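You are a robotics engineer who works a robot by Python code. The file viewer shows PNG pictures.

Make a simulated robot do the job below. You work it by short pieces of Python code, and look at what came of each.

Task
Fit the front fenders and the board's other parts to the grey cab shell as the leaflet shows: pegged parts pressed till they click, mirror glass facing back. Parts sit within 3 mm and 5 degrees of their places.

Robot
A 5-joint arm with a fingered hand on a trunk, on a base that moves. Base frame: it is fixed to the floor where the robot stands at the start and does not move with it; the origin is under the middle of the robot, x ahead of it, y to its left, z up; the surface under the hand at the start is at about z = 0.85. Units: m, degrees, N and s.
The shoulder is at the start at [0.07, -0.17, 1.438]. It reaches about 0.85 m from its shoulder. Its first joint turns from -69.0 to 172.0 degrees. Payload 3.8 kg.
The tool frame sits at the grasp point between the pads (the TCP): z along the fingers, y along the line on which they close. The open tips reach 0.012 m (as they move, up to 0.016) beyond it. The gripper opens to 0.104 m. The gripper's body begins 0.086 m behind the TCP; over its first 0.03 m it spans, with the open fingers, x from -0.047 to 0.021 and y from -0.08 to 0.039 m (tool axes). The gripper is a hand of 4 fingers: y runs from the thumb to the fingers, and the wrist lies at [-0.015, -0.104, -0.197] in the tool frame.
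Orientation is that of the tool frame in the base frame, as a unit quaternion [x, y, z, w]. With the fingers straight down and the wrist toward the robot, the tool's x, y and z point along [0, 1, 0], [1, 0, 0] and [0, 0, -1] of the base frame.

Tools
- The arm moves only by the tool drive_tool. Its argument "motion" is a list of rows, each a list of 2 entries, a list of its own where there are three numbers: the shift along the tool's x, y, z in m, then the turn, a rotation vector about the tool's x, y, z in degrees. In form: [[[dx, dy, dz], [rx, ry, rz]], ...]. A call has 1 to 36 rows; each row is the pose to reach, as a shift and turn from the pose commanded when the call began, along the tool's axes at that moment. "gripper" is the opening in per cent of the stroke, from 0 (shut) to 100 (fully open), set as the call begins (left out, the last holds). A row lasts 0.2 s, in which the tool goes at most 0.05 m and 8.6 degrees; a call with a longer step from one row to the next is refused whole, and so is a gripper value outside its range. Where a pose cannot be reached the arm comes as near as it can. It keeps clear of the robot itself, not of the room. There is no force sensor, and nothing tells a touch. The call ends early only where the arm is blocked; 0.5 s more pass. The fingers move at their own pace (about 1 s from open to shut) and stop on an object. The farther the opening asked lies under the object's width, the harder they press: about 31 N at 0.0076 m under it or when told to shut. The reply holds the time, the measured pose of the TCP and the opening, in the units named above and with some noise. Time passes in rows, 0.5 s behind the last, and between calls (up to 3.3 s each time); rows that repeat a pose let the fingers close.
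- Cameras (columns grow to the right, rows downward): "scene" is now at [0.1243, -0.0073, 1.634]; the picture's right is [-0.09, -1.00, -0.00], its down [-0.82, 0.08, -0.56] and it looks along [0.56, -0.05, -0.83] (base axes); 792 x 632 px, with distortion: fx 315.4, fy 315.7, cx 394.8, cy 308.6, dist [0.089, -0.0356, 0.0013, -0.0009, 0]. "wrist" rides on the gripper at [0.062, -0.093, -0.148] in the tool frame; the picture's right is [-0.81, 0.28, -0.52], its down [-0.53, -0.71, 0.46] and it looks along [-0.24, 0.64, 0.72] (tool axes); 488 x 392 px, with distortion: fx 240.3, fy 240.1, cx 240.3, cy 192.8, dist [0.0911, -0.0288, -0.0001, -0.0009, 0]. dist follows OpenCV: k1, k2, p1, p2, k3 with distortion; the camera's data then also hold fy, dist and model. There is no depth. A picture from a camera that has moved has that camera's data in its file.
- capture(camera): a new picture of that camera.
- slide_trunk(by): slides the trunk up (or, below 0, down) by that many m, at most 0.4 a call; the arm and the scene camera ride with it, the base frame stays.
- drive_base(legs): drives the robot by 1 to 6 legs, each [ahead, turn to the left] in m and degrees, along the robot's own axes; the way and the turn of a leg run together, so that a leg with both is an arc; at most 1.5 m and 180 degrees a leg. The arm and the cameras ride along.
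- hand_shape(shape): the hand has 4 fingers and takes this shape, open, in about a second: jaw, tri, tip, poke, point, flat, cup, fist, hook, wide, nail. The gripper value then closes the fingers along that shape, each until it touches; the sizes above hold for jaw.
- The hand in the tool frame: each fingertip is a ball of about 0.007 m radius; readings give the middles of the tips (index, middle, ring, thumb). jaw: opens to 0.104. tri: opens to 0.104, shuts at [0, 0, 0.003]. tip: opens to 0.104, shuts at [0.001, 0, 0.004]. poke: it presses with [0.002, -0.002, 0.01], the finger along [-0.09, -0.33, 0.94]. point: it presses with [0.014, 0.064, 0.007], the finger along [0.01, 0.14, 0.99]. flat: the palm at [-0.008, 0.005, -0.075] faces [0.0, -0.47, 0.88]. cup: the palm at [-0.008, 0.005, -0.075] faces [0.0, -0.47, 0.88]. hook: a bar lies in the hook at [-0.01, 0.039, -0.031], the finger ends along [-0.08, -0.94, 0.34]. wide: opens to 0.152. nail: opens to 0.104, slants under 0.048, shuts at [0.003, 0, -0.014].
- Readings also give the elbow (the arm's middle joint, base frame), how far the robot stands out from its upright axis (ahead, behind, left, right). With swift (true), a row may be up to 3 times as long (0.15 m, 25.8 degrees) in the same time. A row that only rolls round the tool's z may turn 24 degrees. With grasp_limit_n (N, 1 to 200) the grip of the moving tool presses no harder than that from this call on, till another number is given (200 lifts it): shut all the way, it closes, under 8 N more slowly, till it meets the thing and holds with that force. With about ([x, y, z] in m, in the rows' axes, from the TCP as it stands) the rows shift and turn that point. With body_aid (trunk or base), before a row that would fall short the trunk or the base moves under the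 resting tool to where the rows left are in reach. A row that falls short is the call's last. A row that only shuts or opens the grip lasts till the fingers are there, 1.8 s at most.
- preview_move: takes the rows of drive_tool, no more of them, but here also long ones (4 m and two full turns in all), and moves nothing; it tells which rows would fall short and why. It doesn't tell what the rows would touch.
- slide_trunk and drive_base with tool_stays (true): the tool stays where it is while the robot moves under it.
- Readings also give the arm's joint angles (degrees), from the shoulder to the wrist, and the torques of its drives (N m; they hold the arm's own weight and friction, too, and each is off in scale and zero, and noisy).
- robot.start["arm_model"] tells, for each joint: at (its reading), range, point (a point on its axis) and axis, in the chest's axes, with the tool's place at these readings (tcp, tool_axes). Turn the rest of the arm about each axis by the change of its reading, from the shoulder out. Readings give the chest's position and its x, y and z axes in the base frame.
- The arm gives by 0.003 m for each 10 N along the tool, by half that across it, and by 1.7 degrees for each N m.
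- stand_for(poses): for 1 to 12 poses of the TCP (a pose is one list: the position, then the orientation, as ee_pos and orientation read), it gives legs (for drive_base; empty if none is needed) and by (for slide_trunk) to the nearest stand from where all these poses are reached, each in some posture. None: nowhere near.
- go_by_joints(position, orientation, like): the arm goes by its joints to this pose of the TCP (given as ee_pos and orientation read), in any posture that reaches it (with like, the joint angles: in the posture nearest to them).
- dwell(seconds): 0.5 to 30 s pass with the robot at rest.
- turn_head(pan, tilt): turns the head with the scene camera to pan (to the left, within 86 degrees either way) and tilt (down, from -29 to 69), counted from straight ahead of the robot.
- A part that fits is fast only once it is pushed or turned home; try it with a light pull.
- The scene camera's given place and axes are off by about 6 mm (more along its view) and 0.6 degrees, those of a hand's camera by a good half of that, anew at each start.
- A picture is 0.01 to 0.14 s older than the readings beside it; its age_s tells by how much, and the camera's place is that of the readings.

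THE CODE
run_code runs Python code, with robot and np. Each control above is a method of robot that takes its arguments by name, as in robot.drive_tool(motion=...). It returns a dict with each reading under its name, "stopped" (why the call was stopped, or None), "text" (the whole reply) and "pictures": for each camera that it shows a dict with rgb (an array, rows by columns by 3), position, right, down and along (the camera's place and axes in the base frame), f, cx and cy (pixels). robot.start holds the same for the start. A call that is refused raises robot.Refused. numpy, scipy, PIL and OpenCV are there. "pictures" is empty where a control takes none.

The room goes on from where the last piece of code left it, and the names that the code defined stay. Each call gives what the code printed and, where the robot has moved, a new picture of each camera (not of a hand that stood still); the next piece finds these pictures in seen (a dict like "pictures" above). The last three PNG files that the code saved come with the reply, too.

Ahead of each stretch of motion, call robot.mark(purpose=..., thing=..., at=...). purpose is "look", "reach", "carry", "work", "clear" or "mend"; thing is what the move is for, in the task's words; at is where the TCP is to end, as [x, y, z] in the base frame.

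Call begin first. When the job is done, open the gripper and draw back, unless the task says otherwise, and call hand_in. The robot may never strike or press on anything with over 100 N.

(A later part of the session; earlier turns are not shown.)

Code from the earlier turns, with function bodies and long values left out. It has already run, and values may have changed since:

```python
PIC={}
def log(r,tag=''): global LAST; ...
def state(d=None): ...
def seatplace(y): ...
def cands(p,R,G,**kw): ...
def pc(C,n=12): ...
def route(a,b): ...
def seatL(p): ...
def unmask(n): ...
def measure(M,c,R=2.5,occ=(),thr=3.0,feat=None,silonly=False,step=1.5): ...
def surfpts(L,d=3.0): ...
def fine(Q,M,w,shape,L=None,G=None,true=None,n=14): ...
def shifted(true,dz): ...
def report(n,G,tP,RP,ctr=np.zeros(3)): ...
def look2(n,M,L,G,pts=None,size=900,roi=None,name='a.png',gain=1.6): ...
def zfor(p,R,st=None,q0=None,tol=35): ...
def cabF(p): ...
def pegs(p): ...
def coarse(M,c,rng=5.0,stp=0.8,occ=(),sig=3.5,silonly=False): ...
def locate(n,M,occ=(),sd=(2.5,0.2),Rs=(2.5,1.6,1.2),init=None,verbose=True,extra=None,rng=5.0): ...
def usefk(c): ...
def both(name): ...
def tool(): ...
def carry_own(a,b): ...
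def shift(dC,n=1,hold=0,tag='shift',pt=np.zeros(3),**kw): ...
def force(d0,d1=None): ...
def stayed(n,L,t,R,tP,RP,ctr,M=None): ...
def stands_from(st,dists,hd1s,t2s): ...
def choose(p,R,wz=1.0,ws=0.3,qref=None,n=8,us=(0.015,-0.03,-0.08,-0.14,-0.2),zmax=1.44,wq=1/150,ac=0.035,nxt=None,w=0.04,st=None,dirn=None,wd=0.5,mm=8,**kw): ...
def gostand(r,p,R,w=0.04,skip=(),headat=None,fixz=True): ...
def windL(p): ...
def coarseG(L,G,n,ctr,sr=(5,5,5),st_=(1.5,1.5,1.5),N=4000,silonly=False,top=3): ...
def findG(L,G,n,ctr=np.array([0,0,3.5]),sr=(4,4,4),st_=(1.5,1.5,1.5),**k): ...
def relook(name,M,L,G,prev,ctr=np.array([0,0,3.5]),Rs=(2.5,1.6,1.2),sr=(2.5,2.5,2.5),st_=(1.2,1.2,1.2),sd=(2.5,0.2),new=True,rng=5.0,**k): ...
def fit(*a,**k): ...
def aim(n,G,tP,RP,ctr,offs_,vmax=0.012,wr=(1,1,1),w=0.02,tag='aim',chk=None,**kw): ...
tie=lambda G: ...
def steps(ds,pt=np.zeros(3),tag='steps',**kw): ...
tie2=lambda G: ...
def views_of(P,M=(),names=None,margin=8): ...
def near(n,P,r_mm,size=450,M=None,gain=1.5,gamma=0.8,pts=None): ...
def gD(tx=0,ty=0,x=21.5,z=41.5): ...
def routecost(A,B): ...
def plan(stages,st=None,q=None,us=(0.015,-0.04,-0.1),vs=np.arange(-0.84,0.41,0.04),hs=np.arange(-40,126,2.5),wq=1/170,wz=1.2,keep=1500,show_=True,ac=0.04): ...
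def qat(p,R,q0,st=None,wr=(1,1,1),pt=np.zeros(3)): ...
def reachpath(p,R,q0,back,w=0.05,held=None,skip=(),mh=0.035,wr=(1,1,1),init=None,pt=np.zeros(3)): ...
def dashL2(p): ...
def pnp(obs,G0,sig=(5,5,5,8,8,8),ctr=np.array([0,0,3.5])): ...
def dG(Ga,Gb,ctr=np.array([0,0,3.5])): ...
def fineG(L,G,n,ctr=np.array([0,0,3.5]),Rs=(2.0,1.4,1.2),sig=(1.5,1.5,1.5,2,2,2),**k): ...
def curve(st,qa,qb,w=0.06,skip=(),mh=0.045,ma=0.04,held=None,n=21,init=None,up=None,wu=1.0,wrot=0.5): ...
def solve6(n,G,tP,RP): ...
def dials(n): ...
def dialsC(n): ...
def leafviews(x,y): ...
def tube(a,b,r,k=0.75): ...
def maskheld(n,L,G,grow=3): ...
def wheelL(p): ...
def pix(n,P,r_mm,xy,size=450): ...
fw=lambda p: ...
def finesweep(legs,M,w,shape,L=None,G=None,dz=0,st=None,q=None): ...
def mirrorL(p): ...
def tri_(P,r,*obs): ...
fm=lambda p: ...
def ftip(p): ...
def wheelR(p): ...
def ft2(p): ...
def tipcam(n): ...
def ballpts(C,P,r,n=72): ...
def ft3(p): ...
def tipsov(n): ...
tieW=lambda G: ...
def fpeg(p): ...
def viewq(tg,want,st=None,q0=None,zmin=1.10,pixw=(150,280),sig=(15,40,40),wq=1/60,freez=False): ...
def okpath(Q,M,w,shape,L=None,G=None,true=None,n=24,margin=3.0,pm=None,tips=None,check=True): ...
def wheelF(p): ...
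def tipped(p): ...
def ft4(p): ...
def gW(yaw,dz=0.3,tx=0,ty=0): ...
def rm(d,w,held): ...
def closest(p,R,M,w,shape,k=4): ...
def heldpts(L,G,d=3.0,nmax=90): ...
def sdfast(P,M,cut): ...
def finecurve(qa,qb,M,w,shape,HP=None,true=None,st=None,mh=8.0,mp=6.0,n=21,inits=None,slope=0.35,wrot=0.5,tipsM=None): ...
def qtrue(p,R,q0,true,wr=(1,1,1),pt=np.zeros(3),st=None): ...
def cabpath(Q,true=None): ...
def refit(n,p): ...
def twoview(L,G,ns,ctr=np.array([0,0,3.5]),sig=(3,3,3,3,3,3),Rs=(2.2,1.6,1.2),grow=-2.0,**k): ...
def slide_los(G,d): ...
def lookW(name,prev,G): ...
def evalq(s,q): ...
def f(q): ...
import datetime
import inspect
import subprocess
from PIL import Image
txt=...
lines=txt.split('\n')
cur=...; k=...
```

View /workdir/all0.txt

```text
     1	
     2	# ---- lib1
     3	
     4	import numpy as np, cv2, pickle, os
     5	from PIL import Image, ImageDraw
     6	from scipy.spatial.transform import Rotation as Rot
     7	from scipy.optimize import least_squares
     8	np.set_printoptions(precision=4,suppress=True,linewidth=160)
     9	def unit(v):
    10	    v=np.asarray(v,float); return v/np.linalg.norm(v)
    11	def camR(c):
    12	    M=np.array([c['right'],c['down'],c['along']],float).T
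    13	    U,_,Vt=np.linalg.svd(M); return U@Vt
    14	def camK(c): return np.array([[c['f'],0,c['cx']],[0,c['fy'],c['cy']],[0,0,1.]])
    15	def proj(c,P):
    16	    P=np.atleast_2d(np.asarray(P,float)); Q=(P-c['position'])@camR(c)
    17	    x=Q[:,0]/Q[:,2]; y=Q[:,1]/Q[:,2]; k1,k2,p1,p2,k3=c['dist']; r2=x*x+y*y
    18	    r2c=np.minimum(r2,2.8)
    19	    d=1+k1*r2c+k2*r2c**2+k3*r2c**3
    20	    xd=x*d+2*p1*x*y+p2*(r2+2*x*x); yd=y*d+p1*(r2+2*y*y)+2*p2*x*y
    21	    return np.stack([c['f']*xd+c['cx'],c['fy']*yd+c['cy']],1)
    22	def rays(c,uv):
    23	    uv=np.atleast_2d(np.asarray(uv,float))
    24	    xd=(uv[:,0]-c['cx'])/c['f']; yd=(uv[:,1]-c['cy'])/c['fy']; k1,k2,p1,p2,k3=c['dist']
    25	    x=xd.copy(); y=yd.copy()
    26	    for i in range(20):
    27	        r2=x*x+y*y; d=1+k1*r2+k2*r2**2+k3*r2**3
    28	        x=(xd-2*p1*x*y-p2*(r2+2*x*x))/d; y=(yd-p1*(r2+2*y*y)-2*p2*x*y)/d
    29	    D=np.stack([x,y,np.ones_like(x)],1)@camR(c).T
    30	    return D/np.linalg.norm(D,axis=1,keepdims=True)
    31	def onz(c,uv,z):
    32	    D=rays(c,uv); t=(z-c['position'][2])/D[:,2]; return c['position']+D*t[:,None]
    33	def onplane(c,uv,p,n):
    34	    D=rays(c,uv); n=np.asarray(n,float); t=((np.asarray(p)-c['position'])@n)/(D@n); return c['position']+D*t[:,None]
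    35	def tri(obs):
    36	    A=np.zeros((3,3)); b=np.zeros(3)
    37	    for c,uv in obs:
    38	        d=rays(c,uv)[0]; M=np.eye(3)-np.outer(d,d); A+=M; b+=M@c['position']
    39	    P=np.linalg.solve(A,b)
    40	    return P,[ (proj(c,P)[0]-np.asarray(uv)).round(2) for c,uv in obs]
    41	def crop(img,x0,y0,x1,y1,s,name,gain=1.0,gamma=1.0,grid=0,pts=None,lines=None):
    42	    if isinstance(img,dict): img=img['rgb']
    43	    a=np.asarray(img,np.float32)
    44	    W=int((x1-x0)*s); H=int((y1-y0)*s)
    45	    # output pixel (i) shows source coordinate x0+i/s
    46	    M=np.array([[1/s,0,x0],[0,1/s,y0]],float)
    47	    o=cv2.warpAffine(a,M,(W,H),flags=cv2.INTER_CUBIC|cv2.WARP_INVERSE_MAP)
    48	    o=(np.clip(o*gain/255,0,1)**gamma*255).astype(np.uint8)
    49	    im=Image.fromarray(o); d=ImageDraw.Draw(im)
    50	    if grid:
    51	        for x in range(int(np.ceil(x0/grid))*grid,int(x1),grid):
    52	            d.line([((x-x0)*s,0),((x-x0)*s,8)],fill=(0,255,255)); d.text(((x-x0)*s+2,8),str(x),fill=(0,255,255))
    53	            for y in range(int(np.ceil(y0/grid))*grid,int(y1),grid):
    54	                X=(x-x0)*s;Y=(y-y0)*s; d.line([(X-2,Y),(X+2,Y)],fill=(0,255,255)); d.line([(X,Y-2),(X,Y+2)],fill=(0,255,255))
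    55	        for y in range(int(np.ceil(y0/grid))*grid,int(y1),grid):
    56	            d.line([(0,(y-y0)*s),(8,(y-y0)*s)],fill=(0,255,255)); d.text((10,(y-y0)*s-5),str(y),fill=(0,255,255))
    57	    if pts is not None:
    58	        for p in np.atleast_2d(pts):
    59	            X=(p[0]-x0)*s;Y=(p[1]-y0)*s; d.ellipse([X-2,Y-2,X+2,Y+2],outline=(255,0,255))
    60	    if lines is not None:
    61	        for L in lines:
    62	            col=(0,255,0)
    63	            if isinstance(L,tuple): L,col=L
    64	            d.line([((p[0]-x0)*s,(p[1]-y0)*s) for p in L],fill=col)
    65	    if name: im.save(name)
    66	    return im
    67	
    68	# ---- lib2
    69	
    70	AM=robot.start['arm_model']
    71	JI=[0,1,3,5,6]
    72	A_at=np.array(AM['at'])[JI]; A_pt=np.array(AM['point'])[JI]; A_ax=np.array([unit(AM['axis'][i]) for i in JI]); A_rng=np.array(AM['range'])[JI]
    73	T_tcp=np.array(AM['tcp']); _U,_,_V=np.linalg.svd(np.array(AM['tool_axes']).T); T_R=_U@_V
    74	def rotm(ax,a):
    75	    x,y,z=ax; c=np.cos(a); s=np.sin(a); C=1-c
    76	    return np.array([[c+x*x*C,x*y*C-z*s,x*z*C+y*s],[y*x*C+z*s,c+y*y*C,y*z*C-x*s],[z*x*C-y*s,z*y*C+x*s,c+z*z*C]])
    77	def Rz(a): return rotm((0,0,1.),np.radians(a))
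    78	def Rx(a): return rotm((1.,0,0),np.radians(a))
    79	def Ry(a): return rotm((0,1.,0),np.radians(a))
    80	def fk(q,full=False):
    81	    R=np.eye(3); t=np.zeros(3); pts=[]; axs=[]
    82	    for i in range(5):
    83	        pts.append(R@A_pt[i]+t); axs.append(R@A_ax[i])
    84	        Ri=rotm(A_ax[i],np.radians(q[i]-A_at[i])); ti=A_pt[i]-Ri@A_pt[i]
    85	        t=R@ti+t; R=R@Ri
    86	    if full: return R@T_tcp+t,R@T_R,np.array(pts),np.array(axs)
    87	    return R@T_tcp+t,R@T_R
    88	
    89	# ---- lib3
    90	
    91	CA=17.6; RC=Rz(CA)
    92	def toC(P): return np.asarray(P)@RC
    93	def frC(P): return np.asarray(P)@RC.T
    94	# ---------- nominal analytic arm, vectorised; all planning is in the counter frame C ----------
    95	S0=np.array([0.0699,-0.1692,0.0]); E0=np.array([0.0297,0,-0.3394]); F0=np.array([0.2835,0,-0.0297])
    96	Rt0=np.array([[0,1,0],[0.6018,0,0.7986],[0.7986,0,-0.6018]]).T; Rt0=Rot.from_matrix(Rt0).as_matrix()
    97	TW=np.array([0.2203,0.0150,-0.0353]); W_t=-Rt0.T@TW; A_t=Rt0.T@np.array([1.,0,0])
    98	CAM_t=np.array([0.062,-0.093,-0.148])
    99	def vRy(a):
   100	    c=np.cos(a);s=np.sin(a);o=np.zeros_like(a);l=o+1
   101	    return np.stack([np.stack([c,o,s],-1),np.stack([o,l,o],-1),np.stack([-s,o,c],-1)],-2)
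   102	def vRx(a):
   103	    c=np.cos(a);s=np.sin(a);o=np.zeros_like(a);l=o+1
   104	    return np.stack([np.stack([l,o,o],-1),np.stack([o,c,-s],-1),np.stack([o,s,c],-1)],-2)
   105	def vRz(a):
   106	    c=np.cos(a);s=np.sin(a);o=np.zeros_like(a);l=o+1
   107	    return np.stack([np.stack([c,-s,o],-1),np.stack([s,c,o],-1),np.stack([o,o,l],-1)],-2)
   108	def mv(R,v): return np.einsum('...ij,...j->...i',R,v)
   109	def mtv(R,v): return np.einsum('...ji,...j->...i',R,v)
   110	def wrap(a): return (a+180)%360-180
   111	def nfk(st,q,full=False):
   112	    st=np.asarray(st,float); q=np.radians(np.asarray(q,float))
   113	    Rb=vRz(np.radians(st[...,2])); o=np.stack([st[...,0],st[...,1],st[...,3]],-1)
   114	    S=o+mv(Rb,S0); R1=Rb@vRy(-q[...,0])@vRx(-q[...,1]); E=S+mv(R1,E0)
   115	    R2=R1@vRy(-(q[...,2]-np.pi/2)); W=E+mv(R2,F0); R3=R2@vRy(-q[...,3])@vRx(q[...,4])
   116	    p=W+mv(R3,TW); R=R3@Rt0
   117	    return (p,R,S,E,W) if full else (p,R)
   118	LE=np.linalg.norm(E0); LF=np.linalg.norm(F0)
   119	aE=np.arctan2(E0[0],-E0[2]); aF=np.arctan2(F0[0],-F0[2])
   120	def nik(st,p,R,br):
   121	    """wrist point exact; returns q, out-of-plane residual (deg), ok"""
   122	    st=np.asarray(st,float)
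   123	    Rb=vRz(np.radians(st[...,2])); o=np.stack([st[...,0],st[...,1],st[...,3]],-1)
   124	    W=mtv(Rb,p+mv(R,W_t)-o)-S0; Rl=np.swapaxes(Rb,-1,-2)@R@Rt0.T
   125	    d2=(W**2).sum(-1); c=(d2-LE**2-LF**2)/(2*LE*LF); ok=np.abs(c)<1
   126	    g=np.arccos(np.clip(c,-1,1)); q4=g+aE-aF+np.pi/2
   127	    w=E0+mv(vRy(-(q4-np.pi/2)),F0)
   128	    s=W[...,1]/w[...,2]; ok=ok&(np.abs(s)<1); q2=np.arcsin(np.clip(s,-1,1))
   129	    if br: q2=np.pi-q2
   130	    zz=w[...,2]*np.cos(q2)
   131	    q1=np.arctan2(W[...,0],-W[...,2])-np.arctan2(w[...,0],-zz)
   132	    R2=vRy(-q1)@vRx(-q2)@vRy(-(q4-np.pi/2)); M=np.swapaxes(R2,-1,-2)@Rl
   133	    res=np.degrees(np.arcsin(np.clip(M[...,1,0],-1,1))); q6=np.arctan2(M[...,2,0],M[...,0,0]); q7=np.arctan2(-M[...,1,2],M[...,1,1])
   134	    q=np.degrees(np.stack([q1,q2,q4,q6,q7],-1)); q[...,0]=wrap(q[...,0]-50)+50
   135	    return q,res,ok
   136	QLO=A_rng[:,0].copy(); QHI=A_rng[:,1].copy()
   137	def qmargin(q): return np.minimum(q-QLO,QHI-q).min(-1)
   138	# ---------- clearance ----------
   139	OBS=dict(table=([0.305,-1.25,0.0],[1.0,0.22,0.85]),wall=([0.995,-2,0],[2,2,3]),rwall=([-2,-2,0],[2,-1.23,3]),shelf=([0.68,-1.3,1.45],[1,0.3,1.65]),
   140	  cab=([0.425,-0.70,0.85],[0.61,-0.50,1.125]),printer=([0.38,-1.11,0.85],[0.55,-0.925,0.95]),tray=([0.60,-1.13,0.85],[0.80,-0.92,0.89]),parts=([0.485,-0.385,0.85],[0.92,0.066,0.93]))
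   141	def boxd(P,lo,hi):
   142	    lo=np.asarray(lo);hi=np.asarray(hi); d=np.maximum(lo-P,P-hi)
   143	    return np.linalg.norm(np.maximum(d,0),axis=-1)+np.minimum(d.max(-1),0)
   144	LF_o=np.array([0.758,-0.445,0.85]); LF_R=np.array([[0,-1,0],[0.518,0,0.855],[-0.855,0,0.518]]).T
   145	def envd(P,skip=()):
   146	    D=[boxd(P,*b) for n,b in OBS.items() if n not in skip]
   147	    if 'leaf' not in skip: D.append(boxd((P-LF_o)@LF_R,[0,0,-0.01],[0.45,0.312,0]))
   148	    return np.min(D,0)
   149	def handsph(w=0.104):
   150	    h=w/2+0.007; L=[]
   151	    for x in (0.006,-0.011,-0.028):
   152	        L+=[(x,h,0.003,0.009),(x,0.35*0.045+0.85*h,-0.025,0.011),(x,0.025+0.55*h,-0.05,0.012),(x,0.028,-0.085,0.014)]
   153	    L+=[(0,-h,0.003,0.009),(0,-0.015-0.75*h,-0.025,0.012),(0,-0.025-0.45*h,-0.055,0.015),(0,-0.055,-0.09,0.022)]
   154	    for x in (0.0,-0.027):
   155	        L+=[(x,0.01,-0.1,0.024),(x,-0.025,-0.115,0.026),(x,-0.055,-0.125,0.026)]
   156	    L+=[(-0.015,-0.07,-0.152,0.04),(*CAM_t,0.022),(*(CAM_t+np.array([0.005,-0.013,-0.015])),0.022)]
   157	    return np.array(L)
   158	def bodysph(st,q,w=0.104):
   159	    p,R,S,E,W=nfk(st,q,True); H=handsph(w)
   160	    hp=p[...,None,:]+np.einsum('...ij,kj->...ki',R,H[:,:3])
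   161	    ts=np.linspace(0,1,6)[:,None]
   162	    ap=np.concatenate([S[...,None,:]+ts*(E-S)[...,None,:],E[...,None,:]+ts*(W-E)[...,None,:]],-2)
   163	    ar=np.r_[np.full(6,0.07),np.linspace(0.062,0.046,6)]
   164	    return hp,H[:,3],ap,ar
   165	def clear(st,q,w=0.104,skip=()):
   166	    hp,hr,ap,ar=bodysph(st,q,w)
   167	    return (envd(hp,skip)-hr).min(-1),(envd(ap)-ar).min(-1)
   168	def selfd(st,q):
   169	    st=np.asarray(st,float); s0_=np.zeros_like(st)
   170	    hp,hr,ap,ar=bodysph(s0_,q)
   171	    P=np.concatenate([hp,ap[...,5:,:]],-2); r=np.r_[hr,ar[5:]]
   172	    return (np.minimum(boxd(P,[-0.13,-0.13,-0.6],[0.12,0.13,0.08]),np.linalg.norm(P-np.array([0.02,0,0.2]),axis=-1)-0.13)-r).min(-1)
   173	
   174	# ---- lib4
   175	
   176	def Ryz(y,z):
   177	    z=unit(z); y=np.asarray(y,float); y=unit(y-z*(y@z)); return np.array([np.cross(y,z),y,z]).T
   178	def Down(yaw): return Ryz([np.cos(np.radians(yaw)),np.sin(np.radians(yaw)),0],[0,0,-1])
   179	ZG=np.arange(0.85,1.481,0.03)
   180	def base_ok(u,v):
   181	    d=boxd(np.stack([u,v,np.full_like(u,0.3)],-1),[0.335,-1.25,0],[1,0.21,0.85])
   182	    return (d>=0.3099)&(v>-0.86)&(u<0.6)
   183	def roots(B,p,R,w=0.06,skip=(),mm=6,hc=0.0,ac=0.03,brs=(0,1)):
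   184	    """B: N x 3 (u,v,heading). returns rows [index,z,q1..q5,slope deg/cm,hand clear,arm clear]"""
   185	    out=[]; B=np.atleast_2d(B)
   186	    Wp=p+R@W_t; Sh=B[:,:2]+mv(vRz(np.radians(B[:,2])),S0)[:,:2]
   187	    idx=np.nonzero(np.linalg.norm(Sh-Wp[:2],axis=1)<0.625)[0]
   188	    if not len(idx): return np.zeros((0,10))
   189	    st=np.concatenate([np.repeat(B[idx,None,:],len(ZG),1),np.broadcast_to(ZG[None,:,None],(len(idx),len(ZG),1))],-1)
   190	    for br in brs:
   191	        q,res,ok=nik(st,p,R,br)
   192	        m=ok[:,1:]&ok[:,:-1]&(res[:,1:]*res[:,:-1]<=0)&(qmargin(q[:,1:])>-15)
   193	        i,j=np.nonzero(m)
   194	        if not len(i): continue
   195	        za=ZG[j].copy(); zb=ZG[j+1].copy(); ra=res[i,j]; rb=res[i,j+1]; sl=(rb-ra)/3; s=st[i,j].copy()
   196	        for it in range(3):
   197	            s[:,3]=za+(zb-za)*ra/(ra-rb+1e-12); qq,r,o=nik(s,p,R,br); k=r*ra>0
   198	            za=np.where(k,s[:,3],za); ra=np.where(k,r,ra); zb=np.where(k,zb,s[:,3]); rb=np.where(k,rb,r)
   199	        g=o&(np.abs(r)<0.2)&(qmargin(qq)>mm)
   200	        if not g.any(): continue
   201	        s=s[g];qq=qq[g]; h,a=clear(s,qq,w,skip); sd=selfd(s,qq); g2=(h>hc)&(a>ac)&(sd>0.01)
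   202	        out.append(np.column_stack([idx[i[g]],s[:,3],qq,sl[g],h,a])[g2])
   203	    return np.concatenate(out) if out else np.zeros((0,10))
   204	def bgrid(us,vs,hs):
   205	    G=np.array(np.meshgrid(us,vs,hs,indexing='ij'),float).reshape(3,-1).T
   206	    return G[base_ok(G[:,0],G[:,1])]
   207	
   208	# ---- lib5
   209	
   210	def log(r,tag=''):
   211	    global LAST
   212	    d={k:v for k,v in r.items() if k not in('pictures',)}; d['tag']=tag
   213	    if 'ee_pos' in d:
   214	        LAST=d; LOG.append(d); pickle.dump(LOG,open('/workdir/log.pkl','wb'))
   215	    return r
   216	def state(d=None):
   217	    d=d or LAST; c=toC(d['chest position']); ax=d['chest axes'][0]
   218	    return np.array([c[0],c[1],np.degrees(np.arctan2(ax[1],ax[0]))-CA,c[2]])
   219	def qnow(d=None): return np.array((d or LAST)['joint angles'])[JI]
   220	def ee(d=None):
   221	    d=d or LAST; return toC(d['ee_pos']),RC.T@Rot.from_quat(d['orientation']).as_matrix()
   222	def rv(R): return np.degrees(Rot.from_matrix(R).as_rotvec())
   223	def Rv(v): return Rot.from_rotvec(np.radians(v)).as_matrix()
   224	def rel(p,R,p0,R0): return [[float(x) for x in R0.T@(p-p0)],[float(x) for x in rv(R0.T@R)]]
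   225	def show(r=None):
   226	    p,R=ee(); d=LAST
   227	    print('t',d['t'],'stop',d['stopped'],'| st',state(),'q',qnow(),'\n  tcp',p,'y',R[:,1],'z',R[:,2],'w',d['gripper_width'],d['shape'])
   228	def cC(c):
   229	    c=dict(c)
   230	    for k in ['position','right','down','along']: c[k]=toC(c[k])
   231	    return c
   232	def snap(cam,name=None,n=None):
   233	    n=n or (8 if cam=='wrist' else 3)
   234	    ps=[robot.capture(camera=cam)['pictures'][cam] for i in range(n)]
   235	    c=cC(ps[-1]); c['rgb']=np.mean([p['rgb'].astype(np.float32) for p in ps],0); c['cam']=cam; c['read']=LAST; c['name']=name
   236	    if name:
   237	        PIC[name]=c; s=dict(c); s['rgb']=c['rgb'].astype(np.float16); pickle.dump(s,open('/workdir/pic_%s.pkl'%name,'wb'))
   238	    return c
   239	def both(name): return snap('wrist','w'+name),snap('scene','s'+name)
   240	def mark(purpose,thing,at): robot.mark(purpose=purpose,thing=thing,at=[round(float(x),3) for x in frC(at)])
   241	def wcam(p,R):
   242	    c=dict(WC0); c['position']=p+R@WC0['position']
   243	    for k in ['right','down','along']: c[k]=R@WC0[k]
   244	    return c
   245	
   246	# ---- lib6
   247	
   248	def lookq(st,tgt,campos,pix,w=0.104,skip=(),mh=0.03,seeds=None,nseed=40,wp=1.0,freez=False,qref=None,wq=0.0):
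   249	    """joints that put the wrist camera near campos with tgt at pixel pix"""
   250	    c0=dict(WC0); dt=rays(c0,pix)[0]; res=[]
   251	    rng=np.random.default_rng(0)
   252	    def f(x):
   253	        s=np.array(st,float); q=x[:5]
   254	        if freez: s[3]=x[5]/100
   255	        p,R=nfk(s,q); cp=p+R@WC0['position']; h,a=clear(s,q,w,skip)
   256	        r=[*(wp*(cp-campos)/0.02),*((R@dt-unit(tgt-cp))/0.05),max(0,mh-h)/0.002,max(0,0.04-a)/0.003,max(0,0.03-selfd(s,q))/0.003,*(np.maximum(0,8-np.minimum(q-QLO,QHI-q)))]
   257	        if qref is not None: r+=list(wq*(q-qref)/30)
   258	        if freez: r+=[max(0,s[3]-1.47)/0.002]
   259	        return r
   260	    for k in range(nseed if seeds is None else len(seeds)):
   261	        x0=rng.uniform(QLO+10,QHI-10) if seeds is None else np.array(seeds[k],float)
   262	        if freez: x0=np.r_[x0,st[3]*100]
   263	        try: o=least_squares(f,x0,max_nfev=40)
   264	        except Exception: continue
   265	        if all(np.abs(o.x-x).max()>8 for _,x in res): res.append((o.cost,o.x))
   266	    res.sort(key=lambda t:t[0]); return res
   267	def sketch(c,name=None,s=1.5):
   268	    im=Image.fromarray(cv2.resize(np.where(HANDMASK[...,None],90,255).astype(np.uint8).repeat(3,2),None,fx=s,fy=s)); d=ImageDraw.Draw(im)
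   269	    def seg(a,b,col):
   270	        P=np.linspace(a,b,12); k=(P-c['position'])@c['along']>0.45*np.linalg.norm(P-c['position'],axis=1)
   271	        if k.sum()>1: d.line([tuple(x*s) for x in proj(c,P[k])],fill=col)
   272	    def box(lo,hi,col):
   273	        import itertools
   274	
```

View /workdir/all1.txt

```text
     1	        for i in range(3):
     2	            for a,b in itertools.product((0,1),(0,1)):
     3	                A=np.array(lo,float); j,k=[x for x in range(3) if x!=i]; A[j]=(lo,hi)[a][j]; A[k]=(lo,hi)[b][k]; B=A.copy(); B[i]=hi[i]; seg(A,B,col)
     4	    for x in np.linspace(0,0.44,7): seg(LF_o+LF_R@[x,0,0],LF_o+LF_R@[x,0.31,0],'red')
     5	    for y in (0,0.093,0.186,0.279,0.31): seg(LF_o+LF_R@[0,y,0],LF_o+LF_R@[0.44,y,0],'red')
     6	    box([0.44,-0.67,0.93],[0.585,-0.53,1.11],'blue'); box([0.487,-0.381,0.85],[0.917,0.064,0.856],'brown')
     7	    if name: im.save(name)
     8	    return im
     9	
    10	# ---- lib7
    11	
    12	from scipy.interpolate import CubicSpline, PchipInterpolator
    13	def densepath(Q,n=200):
    14	    Q=np.array(Q,float)
    15	    if len(Q)==2: return np.linspace(Q[0],Q[1],n)
    16	    d=np.r_[0,np.cumsum(np.linalg.norm(np.diff(Q,axis=0),axis=1)**0.75+1e-6)]
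    17	    return PchipInterpolator(d,Q)(np.linspace(0,d[-1],n))
    18	def timed(P,R,vmax=0.04,wmax=7.0,ease=True):
    19	    dp=np.linalg.norm(np.diff(P,axis=0),axis=1); dr=np.degrees((Rot.from_matrix(R[:-1]).inv()*Rot.from_matrix(R[1:])).magnitude())
    20	    s=np.r_[0,np.cumsum(np.maximum(dp/vmax,dr/wmax))]; L=s[-1]
    21	    n=max(1,int(np.ceil(L+(1.3 if ease and L>1.2 else 0))))
    22	    w=np.ones(n)
    23	    if ease and n>=3: w[0]=0.6; w[-1]=0.45
    24	    if ease and n>=6: w[-1]=0.35; w[-2]=0.75
    25	    t=np.cumsum(w)/w.sum()*L
    26	    return np.interp(t,s,np.arange(len(s)))
    27	def checkpath(st,QQ,w=0.104,skip=()):
    28	    S=np.broadcast_to(st,(len(QQ),4)); h,a=clear(S,QQ,w,skip); sd=selfd(S,QQ)
    29	    return dict(hand=round(float(h.min()),3),at=round(float(h.argmin()/len(QQ)),2),arm=round(float(a.min()),3),self=round(float(sd.min()),3),qm=round(float(qmargin(QQ).min()),1))
    30	def rows_q(Q,vmax=0.04,wmax=7.0):
    31	    st=state(); QQ=densepath([qnow()]+list(Q)); S=np.broadcast_to(st,(len(QQ),4)); P,R=nfk(S,QQ)
    32	    ii=timed(P,R,vmax,wmax); qs=np.array([np.interp(ii,np.arange(len(QQ)),QQ[:,k]) for k in range(5)]).T
    33	    Pp,Rp=nfk(np.broadcast_to(st,(len(qs),4)),qs)
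    34	    return (P[0],R[0]),Pp,Rp,QQ
    35	def run_rows(base,Pp,Rp,tag='',**kw):
    36	    p0,R0=base; i=0
    37	    while i<len(Pp):
    38	        rows=[rel(p,R,p0,R0) for p,R in zip(Pp[i:i+36],Rp[i:i+36])]
    39	        r=log(robot.drive_tool(motion=rows,**kw),tag); i+=len(rows); p0,R0=Pp[i-1],Rp[i-1]
    40	        if r['stopped'] or 'short' in r['text']: print('!!',r['stopped'],[l for l in r['text'].split('\n') if 'short' in l]); return r
    41	    return r
    42	def move_q(Q,tag='',w=0.104,skip=(),vmax=0.04,wmax=7.0,minh=0.01,dry=False,**kw):
    43	    base,Pp,Rp,QQ=rows_q(Q,vmax,wmax); ck=checkpath(state(),QQ,w,skip)
    44	    pv=robot.preview_move(motion=[rel(p,R,*base) for p,R in zip(Pp[:36],Rp[:36])])['text'].split('\n')[0]
    45	    print(len(Pp),'rows',ck,pv)
    46	    if dry: return
    47	    assert ck['hand']>minh and ck['arm']>0.015 and 'every row' in pv
    48	    r=run_rows(base,Pp,Rp,tag,**kw); show(); return r
    49	
    50	# ---- lib8
    51	
    52	def blob(c,uv,r,sat=0.6,it=3):
    53	    I=c['rgb'] if isinstance(c,dict) else c; u=np.array(uv,float); H,W=I.shape[:2]
    54	    g=np.arange(-r-2,r+2.01,0.25); X,Y=np.meshgrid(g,g); D=np.hypot(X,Y); con=0
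    55	    for k in range(it):
    56	        if not(r<u[0]<W-1-r and r<u[1]<H-1-r): return None
    57	        A=cv2.remap(I.astype(np.float32),(X+u[0]).astype(np.float32),(Y+u[1]).astype(np.float32),cv2.INTER_CUBIC,borderMode=cv2.BORDER_REPLICATE)
    58	        bg=np.median(A[(D>r)&(D<r+1.2)],0); fg=A[D<max(0.8,r*0.4)].mean(0); d=fg-bg; con=np.linalg.norm(d)
    59	        w=((A-bg)@d)/(d@d+1e-6); w=np.clip((w-0.2)/(sat-0.2),0,1)*(D<=r)
    60	        if w.sum()<1: return None
    61	        u=u+np.array([(w*X).sum(),(w*Y).sum()])/w.sum()
    62	    return u,con,np.sqrt(w.sum()/16/np.pi)
    63	CAL=dict(wrist=np.zeros(6),scene=np.zeros(6))
    64	def adj(c,d):
    65	    R=camR(c); o=dict(c); o['position']=c['position']+R@(d[:3]/1000); R=R@Rv(d[3:6])
    66	    o['right'],o['down'],o['along']=R.T
    67	    return o
    68	def cal(c):
    69	    if isinstance(c,str): c=PIC[c]
    70	    o=adj(c,CAL[c['cam']])
    71	    if c.get('own') is not None: o=adj(o,c['own'])
    72	    return o
    73	
    74	# ---- lib9
    75	
    76	# ---- wire models in mm ----
    77	def prism(poly,z0,z1,R=None,t=None,rho=0.0,use=True,solid=True,smooth=25):
    78	    poly=np.asarray(poly,float); n=len(poly)
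    79	    if np.sum(poly[:,0]*np.roll(poly[:,1],-1)-poly[:,1]*np.roll(poly[:,0],-1))<0: poly=poly[::-1]
    80	    if z0>z1: z0,z1=z1,z0
    81	    d=np.roll(poly,-1,0)-poly; N=np.c_[d[:,1],-d[:,0],np.zeros(n)]; N/=np.linalg.norm(N,axis=1,keepdims=True)+1e-12
    82	    lo=np.c_[poly,np.full(n,z0)]; hi=np.c_[poly,np.full(n,z1)]; Z=np.tile([0,0,1.],(n,1))
    83	    A=np.r_[hi,lo,lo]; B=np.r_[np.roll(hi,-1,0),np.roll(lo,-1,0),hi]; N1=np.r_[Z,-Z,np.roll(N,1,0)]; N2=np.r_[N,N,N]
    84	    R=np.eye(3) if R is None else np.asarray(R,float); t=np.zeros(3) if t is None else np.asarray(t,float)
    85	    return dict(A=A@R.T+t,B=B@R.T+t,N1=N1@R.T,N2=N2@R.T,poly=poly,z=(z0,z1),R=R,t=t,rho=rho,use=use,solid=solid,smooth=smooth)
    86	def box(x0,x1,y0,y1,z0,z1,**k): return prism([(x0,y0),(x1,y0),(x1,y1),(x0,y1)],z0,z1,**k)
    87	def cbox(x,y,a,b,z0,z1,**k): return box(x-a/2,x+a/2,y-b/2,y+b/2,z0,z1,**k)
    88	def cyl(x,y,r,z0,z1,n=20,**k): a=np.arange(n)*2*np.pi/n; return prism(np.c_[x+r*np.cos(a),y+r*np.sin(a)],z0,z1,**k)
    89	def decal(poly,z,**k):
    90	    p=prism(poly,z,z+0.02,solid=False,**k); n=len(p['poly'])
    91	    for q in ('A','B','N1','N2'): p[q]=p[q][:n]
    92	    p['N2']=p['N1'].copy(); p['decal']=True; return p
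    93	def xf(M,R,t):
    94	    o=[]
    95	    for p in M:
    96	        q=dict(p); q['A']=p['A']@R.T+t; q['B']=p['B']@R.T+t; q['N1']=p['N1']@R.T; q['N2']=p['N2']@R.T; q['R']=R@p['R']; q['t']=R@p['t']+t; o.append(q)
    97	    return o
    98	R_XZ=np.array([[1,0,0],[0,0,1],[0,-1,0.]]).T   # polygon (x,z), extruded along -y
    99	R_YZ=np.array([[0,1,0],[0,0,1],[1,0,0.]]).T    # polygon (y,z), extruded along x
   100	def inpoly(P,poly):
   101	    a=poly[None]; b=np.roll(poly,-1,0)[None]; x=P[:,0,None]; y=P[:,1,None]
   102	    return (((a[...,1]>y)!=(b[...,1]>y))&(x<(b[...,0]-a[...,0])*(y-a[...,1])/(b[...,1]-a[...,1]+1e-12)+a[...,0])).sum(1)%2==1
   103	def occluded(P,C,M,eps=0.35):
   104	    hit=np.zeros(len(P),bool); D=C-P; D=D/np.linalg.norm(D,axis=1,keepdims=True); O=P+eps*D
   105	    for p in M:
   106	        if not p['solid']: continue
   107	        o=(O-p['t'])@p['R']; d=D@p['R']; poly=p['poly']; z0,z1=p['z']
   108	        for z in (z0,z1):
   109	            s=(z-o[:,2])/(d[:,2]+1e-12); hit|=(s>0)&inpoly(o[:,:2]+s[:,None]*d[:,:2],poly)
   110	        e=(np.roll(poly,-1,0)-poly)[None]; w=poly[None]-o[:,None,:2]; den=d[:,None,0]*e[...,1]-d[:,None,1]*e[...,0]+1e-12
   111	        s=(w[...,0]*e[...,1]-w[...,1]*e[...,0])/den; u=(w[...,0]*d[:,None,1]-w[...,1]*d[:,None,0])/den; zz=o[:,None,2]+s*d[:,None,2]
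   112	        hit|=((s>0)&(u>=0)&(u<=1)&(zz>z0)&(zz<z1)).any(1)
   113	    return hit
   114	def flat(M):
   115	    cat=lambda k: np.concatenate([p[k] for p in M]); rep=lambda f: np.concatenate([np.full(len(p['A']),f(p)) for p in M])
   116	    return cat('A'),cat('B'),cat('N1'),cat('N2'),rep(lambda p:float(p['rho']))
   117	def epts(F,ie,t,C,sil):
   118	    A,B,N1,N2,rho=[f[ie] for f in F]; P=A+(B-A)*t[:,None]; s=N1+N2
   119	    m=np.cross(B-A,P-C); m/=np.linalg.norm(m,axis=1,keepdims=True)+1e-12; m*=np.sign((m*s).sum(1))[:,None]
   120	    m=np.where(sil[:,None],m,s/(np.linalg.norm(s,axis=1,keepdims=True)+1e-12))
   121	    return P+rho[:,None]*(m-s/(1+(N1*N2).sum(1))[:,None])
   122	def samples(M,c,step=1.5,occ=(),trim=1.5,allE=False,silonly=False):
   123	    F=flat(M); A,B,N1,N2,rho=F; C=c['position']*1000
   124	    rep=lambda f: np.concatenate([np.full(len(p['A']),f(p)) for p in M])
   125	    use=rep(lambda p:p['use'])|allE; dec=rep(lambda p:p.get('decal',False)); sm=rep(lambda p:p['smooth'])
   126	    v=C-(A+B)/2; v/=np.linalg.norm(v,axis=1,keepdims=True); f1=(v*N1).sum(1); f2=(v*N2).sum(1); sil=f1*f2<0
   127	    crease=(f1>0)&(f2>0)&(((N1*N2).sum(1)<np.cos(np.radians(sm)))|dec)
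   128	    if silonly: crease&=dec
   129	    if not allE: use=use&(np.linalg.norm(C-A,axis=1)/c['f']<rep(lambda p:p.get('mmpx',1e9)))
   130	    IE=[];T=[]; a=proj(c,A/1000); b=proj(c,B/1000); L=np.linalg.norm(a-b,axis=1); front=(-v@c['along'])>0.5
   131	    for i in np.nonzero((sil|crease)&use&front&(L>0.3))[0]:
   132	        tr=trim if L[i]>3*trim and L[i]>6 else L[i]*0.25; n=max(1,int((L[i]-2*tr)/step)); n=min(n,150)
   133	        IE+=[i]*n; T+=list((tr+(np.arange(n)+0.5)*(L[i]-2*tr)/n)/L[i])
   134	    ie=np.array(IE,int); t=np.array(T)
   135	    if not len(ie): return F,ie,t,np.zeros(0,bool)
   136	    P=A[ie]+(B-A)[ie]*t[:,None]; s=(N1+N2)[ie]; P=P+0.06*s
   137	    dn=0.1*(N1-N2)[ie]; P0=P-0.06*s; k=~occluded(P,C,list(M)+list(occ))&~((inside(P0+dn,M)|inside(P0-dn,M))&~dec[ie]&(np.linalg.norm(dn,axis=1)>0.09)); uv=proj(c,P/1000); H,W=c['rgb'].shape[:2]
   138	    k&=(uv[:,0]>3)&(uv[:,0]<W-4)&(uv[:,1]>3)&(uv[:,1]<H-4)
   139	    if c.get('mask') is not None: k&=~c['mask'][np.clip(uv[:,1],0,H-1).astype(int),np.clip(uv[:,0],0,W-1).astype(int)]
   140	    return F,ie[k],t[k],sil[ie[k]]
   141	def measure(M,c,R=2.5,occ=(),thr=3.0,feat=None,silonly=False,step=1.5):
   142	    F,ie,t,sil=samples(M,c,step,occ,silonly=silonly)
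   143	    if not len(ie): return None
   144	    C=c['position']*1000; P=epts(F,ie,t,C,sil); uv=proj(c,P/1000); d=proj(c,(P+0.01*(F[1]-F[0])[ie])/1000)-uv; d/=np.linalg.norm(d,axis=1,keepdims=True); n=np.c_[-d[:,1],d[:,0]]
   145	    g=np.arange(-R-1.25,R+1.26,0.125); I=c['rgb'].astype(np.float32); I=I if feat is None else feat(I).astype(np.float32); IL=((np.clip(I,0,255)/110)**2.2*50).astype(np.float32)
   146	    def grad(I):
   147	        pr=0
   148	        for a in (-0.7,0,0.7):
   149	            X=(uv[:,None]+g[None,:,None]*n[:,None]+a*d[:,None]).astype(np.float32); pr=pr+cv2.remap(I,X[...,0],X[...,1],cv2.INTER_CUBIC,borderMode=cv2.BORDER_REPLICATE).reshape(len(uv),len(g),-1)/3
   150	        return np.linalg.norm(pr[:,8:]-pr[:,:-8],axis=2)/np.sqrt(pr.shape[2])
   151	    G=grad(I); GL=grad(IL); gg=g[4:-4]; r=np.arange(len(G))
   152	    pk=(G[:,1:-1]>=G[:,:-2])&(G[:,1:-1]>G[:,2:])&(np.abs(gg[1:-1])<=R+0.25); sc=np.where(pk,np.sqrt(G[:,1:-1])*np.exp(-0.5*(gg[1:-1]/(0.7*R))**2),0); j0=sc.argmax(1)+1; st=G[r,j0]
   153	    pl=(GL[:,1:-1]>=GL[:,:-2])&(GL[:,1:-1]>GL[:,2:])&(np.abs(gg[1:-1][None]-gg[j0][:,None])<0.8); s2=np.where(pl,GL[:,1:-1],0); j=s2.argmax(1)+1
   154	    y0,y1,y2=GL[r,j-1],GL[r,j],GL[r,j+1]; off=gg[j]+0.125*0.5*(y0-y2)/(y0-2*y1+y2-1e-9); k=(sc.max(1)>0)&(st>thr)&(s2.max(1)>0)
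   155	    soft=(~sil)&(F[4][ie]>0.7)
   156	    return dict(ie=ie[k],t=t[k],sil=sil[k],pt=(uv+off[:,None]*n)[k],n=n[k],w=(np.minimum(1,np.sqrt(st/15))*np.where(soft,0.25,1))[k])
   157	def fit(fn,p0,sig,views,Rs=(3,2,1.5,1.2),occ=(),feat=None,silonly=False,extra=None,own=None,verbose=True,thr=3.0,step=1.5):
   158	    """fn(params dict[,view])->model in mm; sig: prior sd of the free parameters; own: sd of a per-view camera correction"""
   159	    keys=list(sig); s=np.array([sig[k] for k in keys],float); x0=np.array([p0[k] for k in keys],float); nk=len(keys)
   160	    cams=[cal(v) if isinstance(v,str) else v for v in views]; nv=len(cams); pv=fn.__code__.co_argcount>1 and fn.__code__.co_varnames[1]=='cam'
   161	    x=np.r_[x0,np.zeros(6*nv if own is not None else 0)]
   162	    def un(x):
   163	        p=dict(p0); p.update(zip(keys,x[:nk])); cs=cams if own is None else [adj(c,x[nk+6*i:nk+6*i+6]) for i,c in enumerate(cams)]
   164	        Ms=[fn(p,c) for c in cs] if pv else [fn(p)]*nv
   165	        return p,cs,Ms
   166	    for R in Rs:
   167	        p,cs,Ms=un(x); ms=[measure(M,c,R,occ(c) if callable(occ) else occ,thr,feat,silonly,step) for M,c in zip(Ms,cs)]
   168	        def f(x,det=False):
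   169	            p,cs,Ms=un(x); r=[]; F0=None
   170	            for M,c,m in zip(Ms,cs,ms):
   171	                if m is None or not len(m['ie']): r.append(np.zeros(0)); continue
   172	                if pv or F0 is None: F0=flat(M)
   173	                e=((proj(c,epts(F0,m['ie'],m['t'],c['position']*1000,m['sil'])/1000)-m['pt'])*m['n']).sum(1)
   174	                if det: r.append(e); continue
   175	                e=e/(0.25*R); r.append(m['w']*np.sign(e)*np.sqrt(np.log1p(e*e))*(0.25*R)/0.45)
   176	            if det: return r
   177	            r.append((x[:nk]-x0)/s)
   178	            if own is not None: r.append((x[nk:].reshape(-1,6)/own).ravel())
   179	            if extra is not None: r.append(np.atleast_1d(extra(p,cs)))
   180	            return np.concatenate(r)
   181	        o=least_squares(f,x,max_nfev=8,diff_step=None,x_scale=1.0); x=o.x
   182	    p,cs,Ms=un(x); sd=np.sqrt(np.diag(np.linalg.pinv(o.jac.T@o.jac)))
   183	    if verbose:
   184	        print(' '.join('%s=%.2f(%.2f)'%(k,p[k],sd[i]) for i,k in enumerate(keys)))
   185	        print('  ',' '.join('%s:n%d/%.2f'%(c['name'],len(e),1.48*np.median(np.abs(e)) if len(e) else 0) for c,e in zip(cs,f(x,True))))
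   186	        if own is not None:
   187	            for i,c in enumerate(cs): print('   own',c['name'],x[nk+6*i:nk+6*i+6].round(2))
   188	    fit.cams=cs; fit.ms=ms; fit.own=x[nk:].reshape(-1,6); fit.sd=dict(zip(keys,sd)); fit.Ms=Ms
   189	    return {k:float(v) for k,v in p.items()}
   190	def overlay(M,c,s=None,pad=10,gain=1.3,gamma=0.8,size=600,occ=(),m=None,pts=None,name=None,roi=None,plain=False,grid=0):
   191	    c=cal(c) if isinstance(c,str) else c
   192	    F,ie,t,sil=samples(M,c,0.45,occ,trim=0.1,allE=True); H,W=c['rgb'].shape[:2]
   193	    uv=proj(c,epts(F,ie,t,c['position']*1000,sil)/1000) if len(ie) else np.zeros((0,2))
   194	    if roi is None:
   195	        al=proj(c,F[0]/1000); lo=np.maximum(al.min(0)-pad,0); hi=np.minimum(al.max(0)+pad,[W,H]); roi=(*np.floor(lo),*np.ceil(hi))
   196	    x0,y0,x1,y1=roi; s=s or size/max(x1-x0,y1-y0,1)
   197	    im=crop(c,x0,y0,max(x1,x0+2),max(y1,y0+2),s,None,gain,gamma,grid=grid); d=ImageDraw.Draw(im)
   198	    if not plain:
   199	        for q in uv: d.point(((q[0]-x0)*s,(q[1]-y0)*s),fill=(0,255,0)); d.point(((q[0]-x0)*s+1,(q[1]-y0)*s),fill=(0,255,0))
   200	    if m is not None:
   201	        for q in m['pt']: d.point(((q[0]-x0)*s,(q[1]-y0)*s),fill=(255,0,255))
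   202	    if pts is not None:
   203	        for q in proj(c,np.atleast_2d(pts)/1000): X=(q[0]-x0)*s;Y=(q[1]-y0)*s; d.line([(X-3,Y),(X+3,Y)],fill=(255,0,0)); d.line([(X,Y-3),(X,Y+3)],fill=(255,0,0))
   204	    d.text((2,2),str(c['name']),fill=(255,255,0))
   205	    if name: im.save(name)
   206	    return im
   207	def setmask(n,*polys):
   208	    c=PIC[n]; m=np.zeros(c['rgb'].shape[:2],np.uint8)
   209	    for p in polys: cv2.fillPoly(m,[np.array(p,np.int32)],1)
   210	    c['mask']=m>0
   211	
   212	def inside(P,M):
   213	    o=np.zeros(len(P),bool)
   214	    for p in M:
   215	        if not p['solid']: continue
   216	        q=(P-p['t'])@p['R']; k=(q[:,2]>p['z'][0])&(q[:,2]<p['z'][1])
   217	        if k.any(): o[k]|=inpoly(q[k,:2],p['poly'])
   218	    return o
   219	
   220	# ---- lib10
   221	
   222	def sdist(P,M,which=False):
   223	    D=[]
   224	    for p in M:
   225	        if not p['solid']: D.append(np.full(len(P),1e3)); continue
   226	
```

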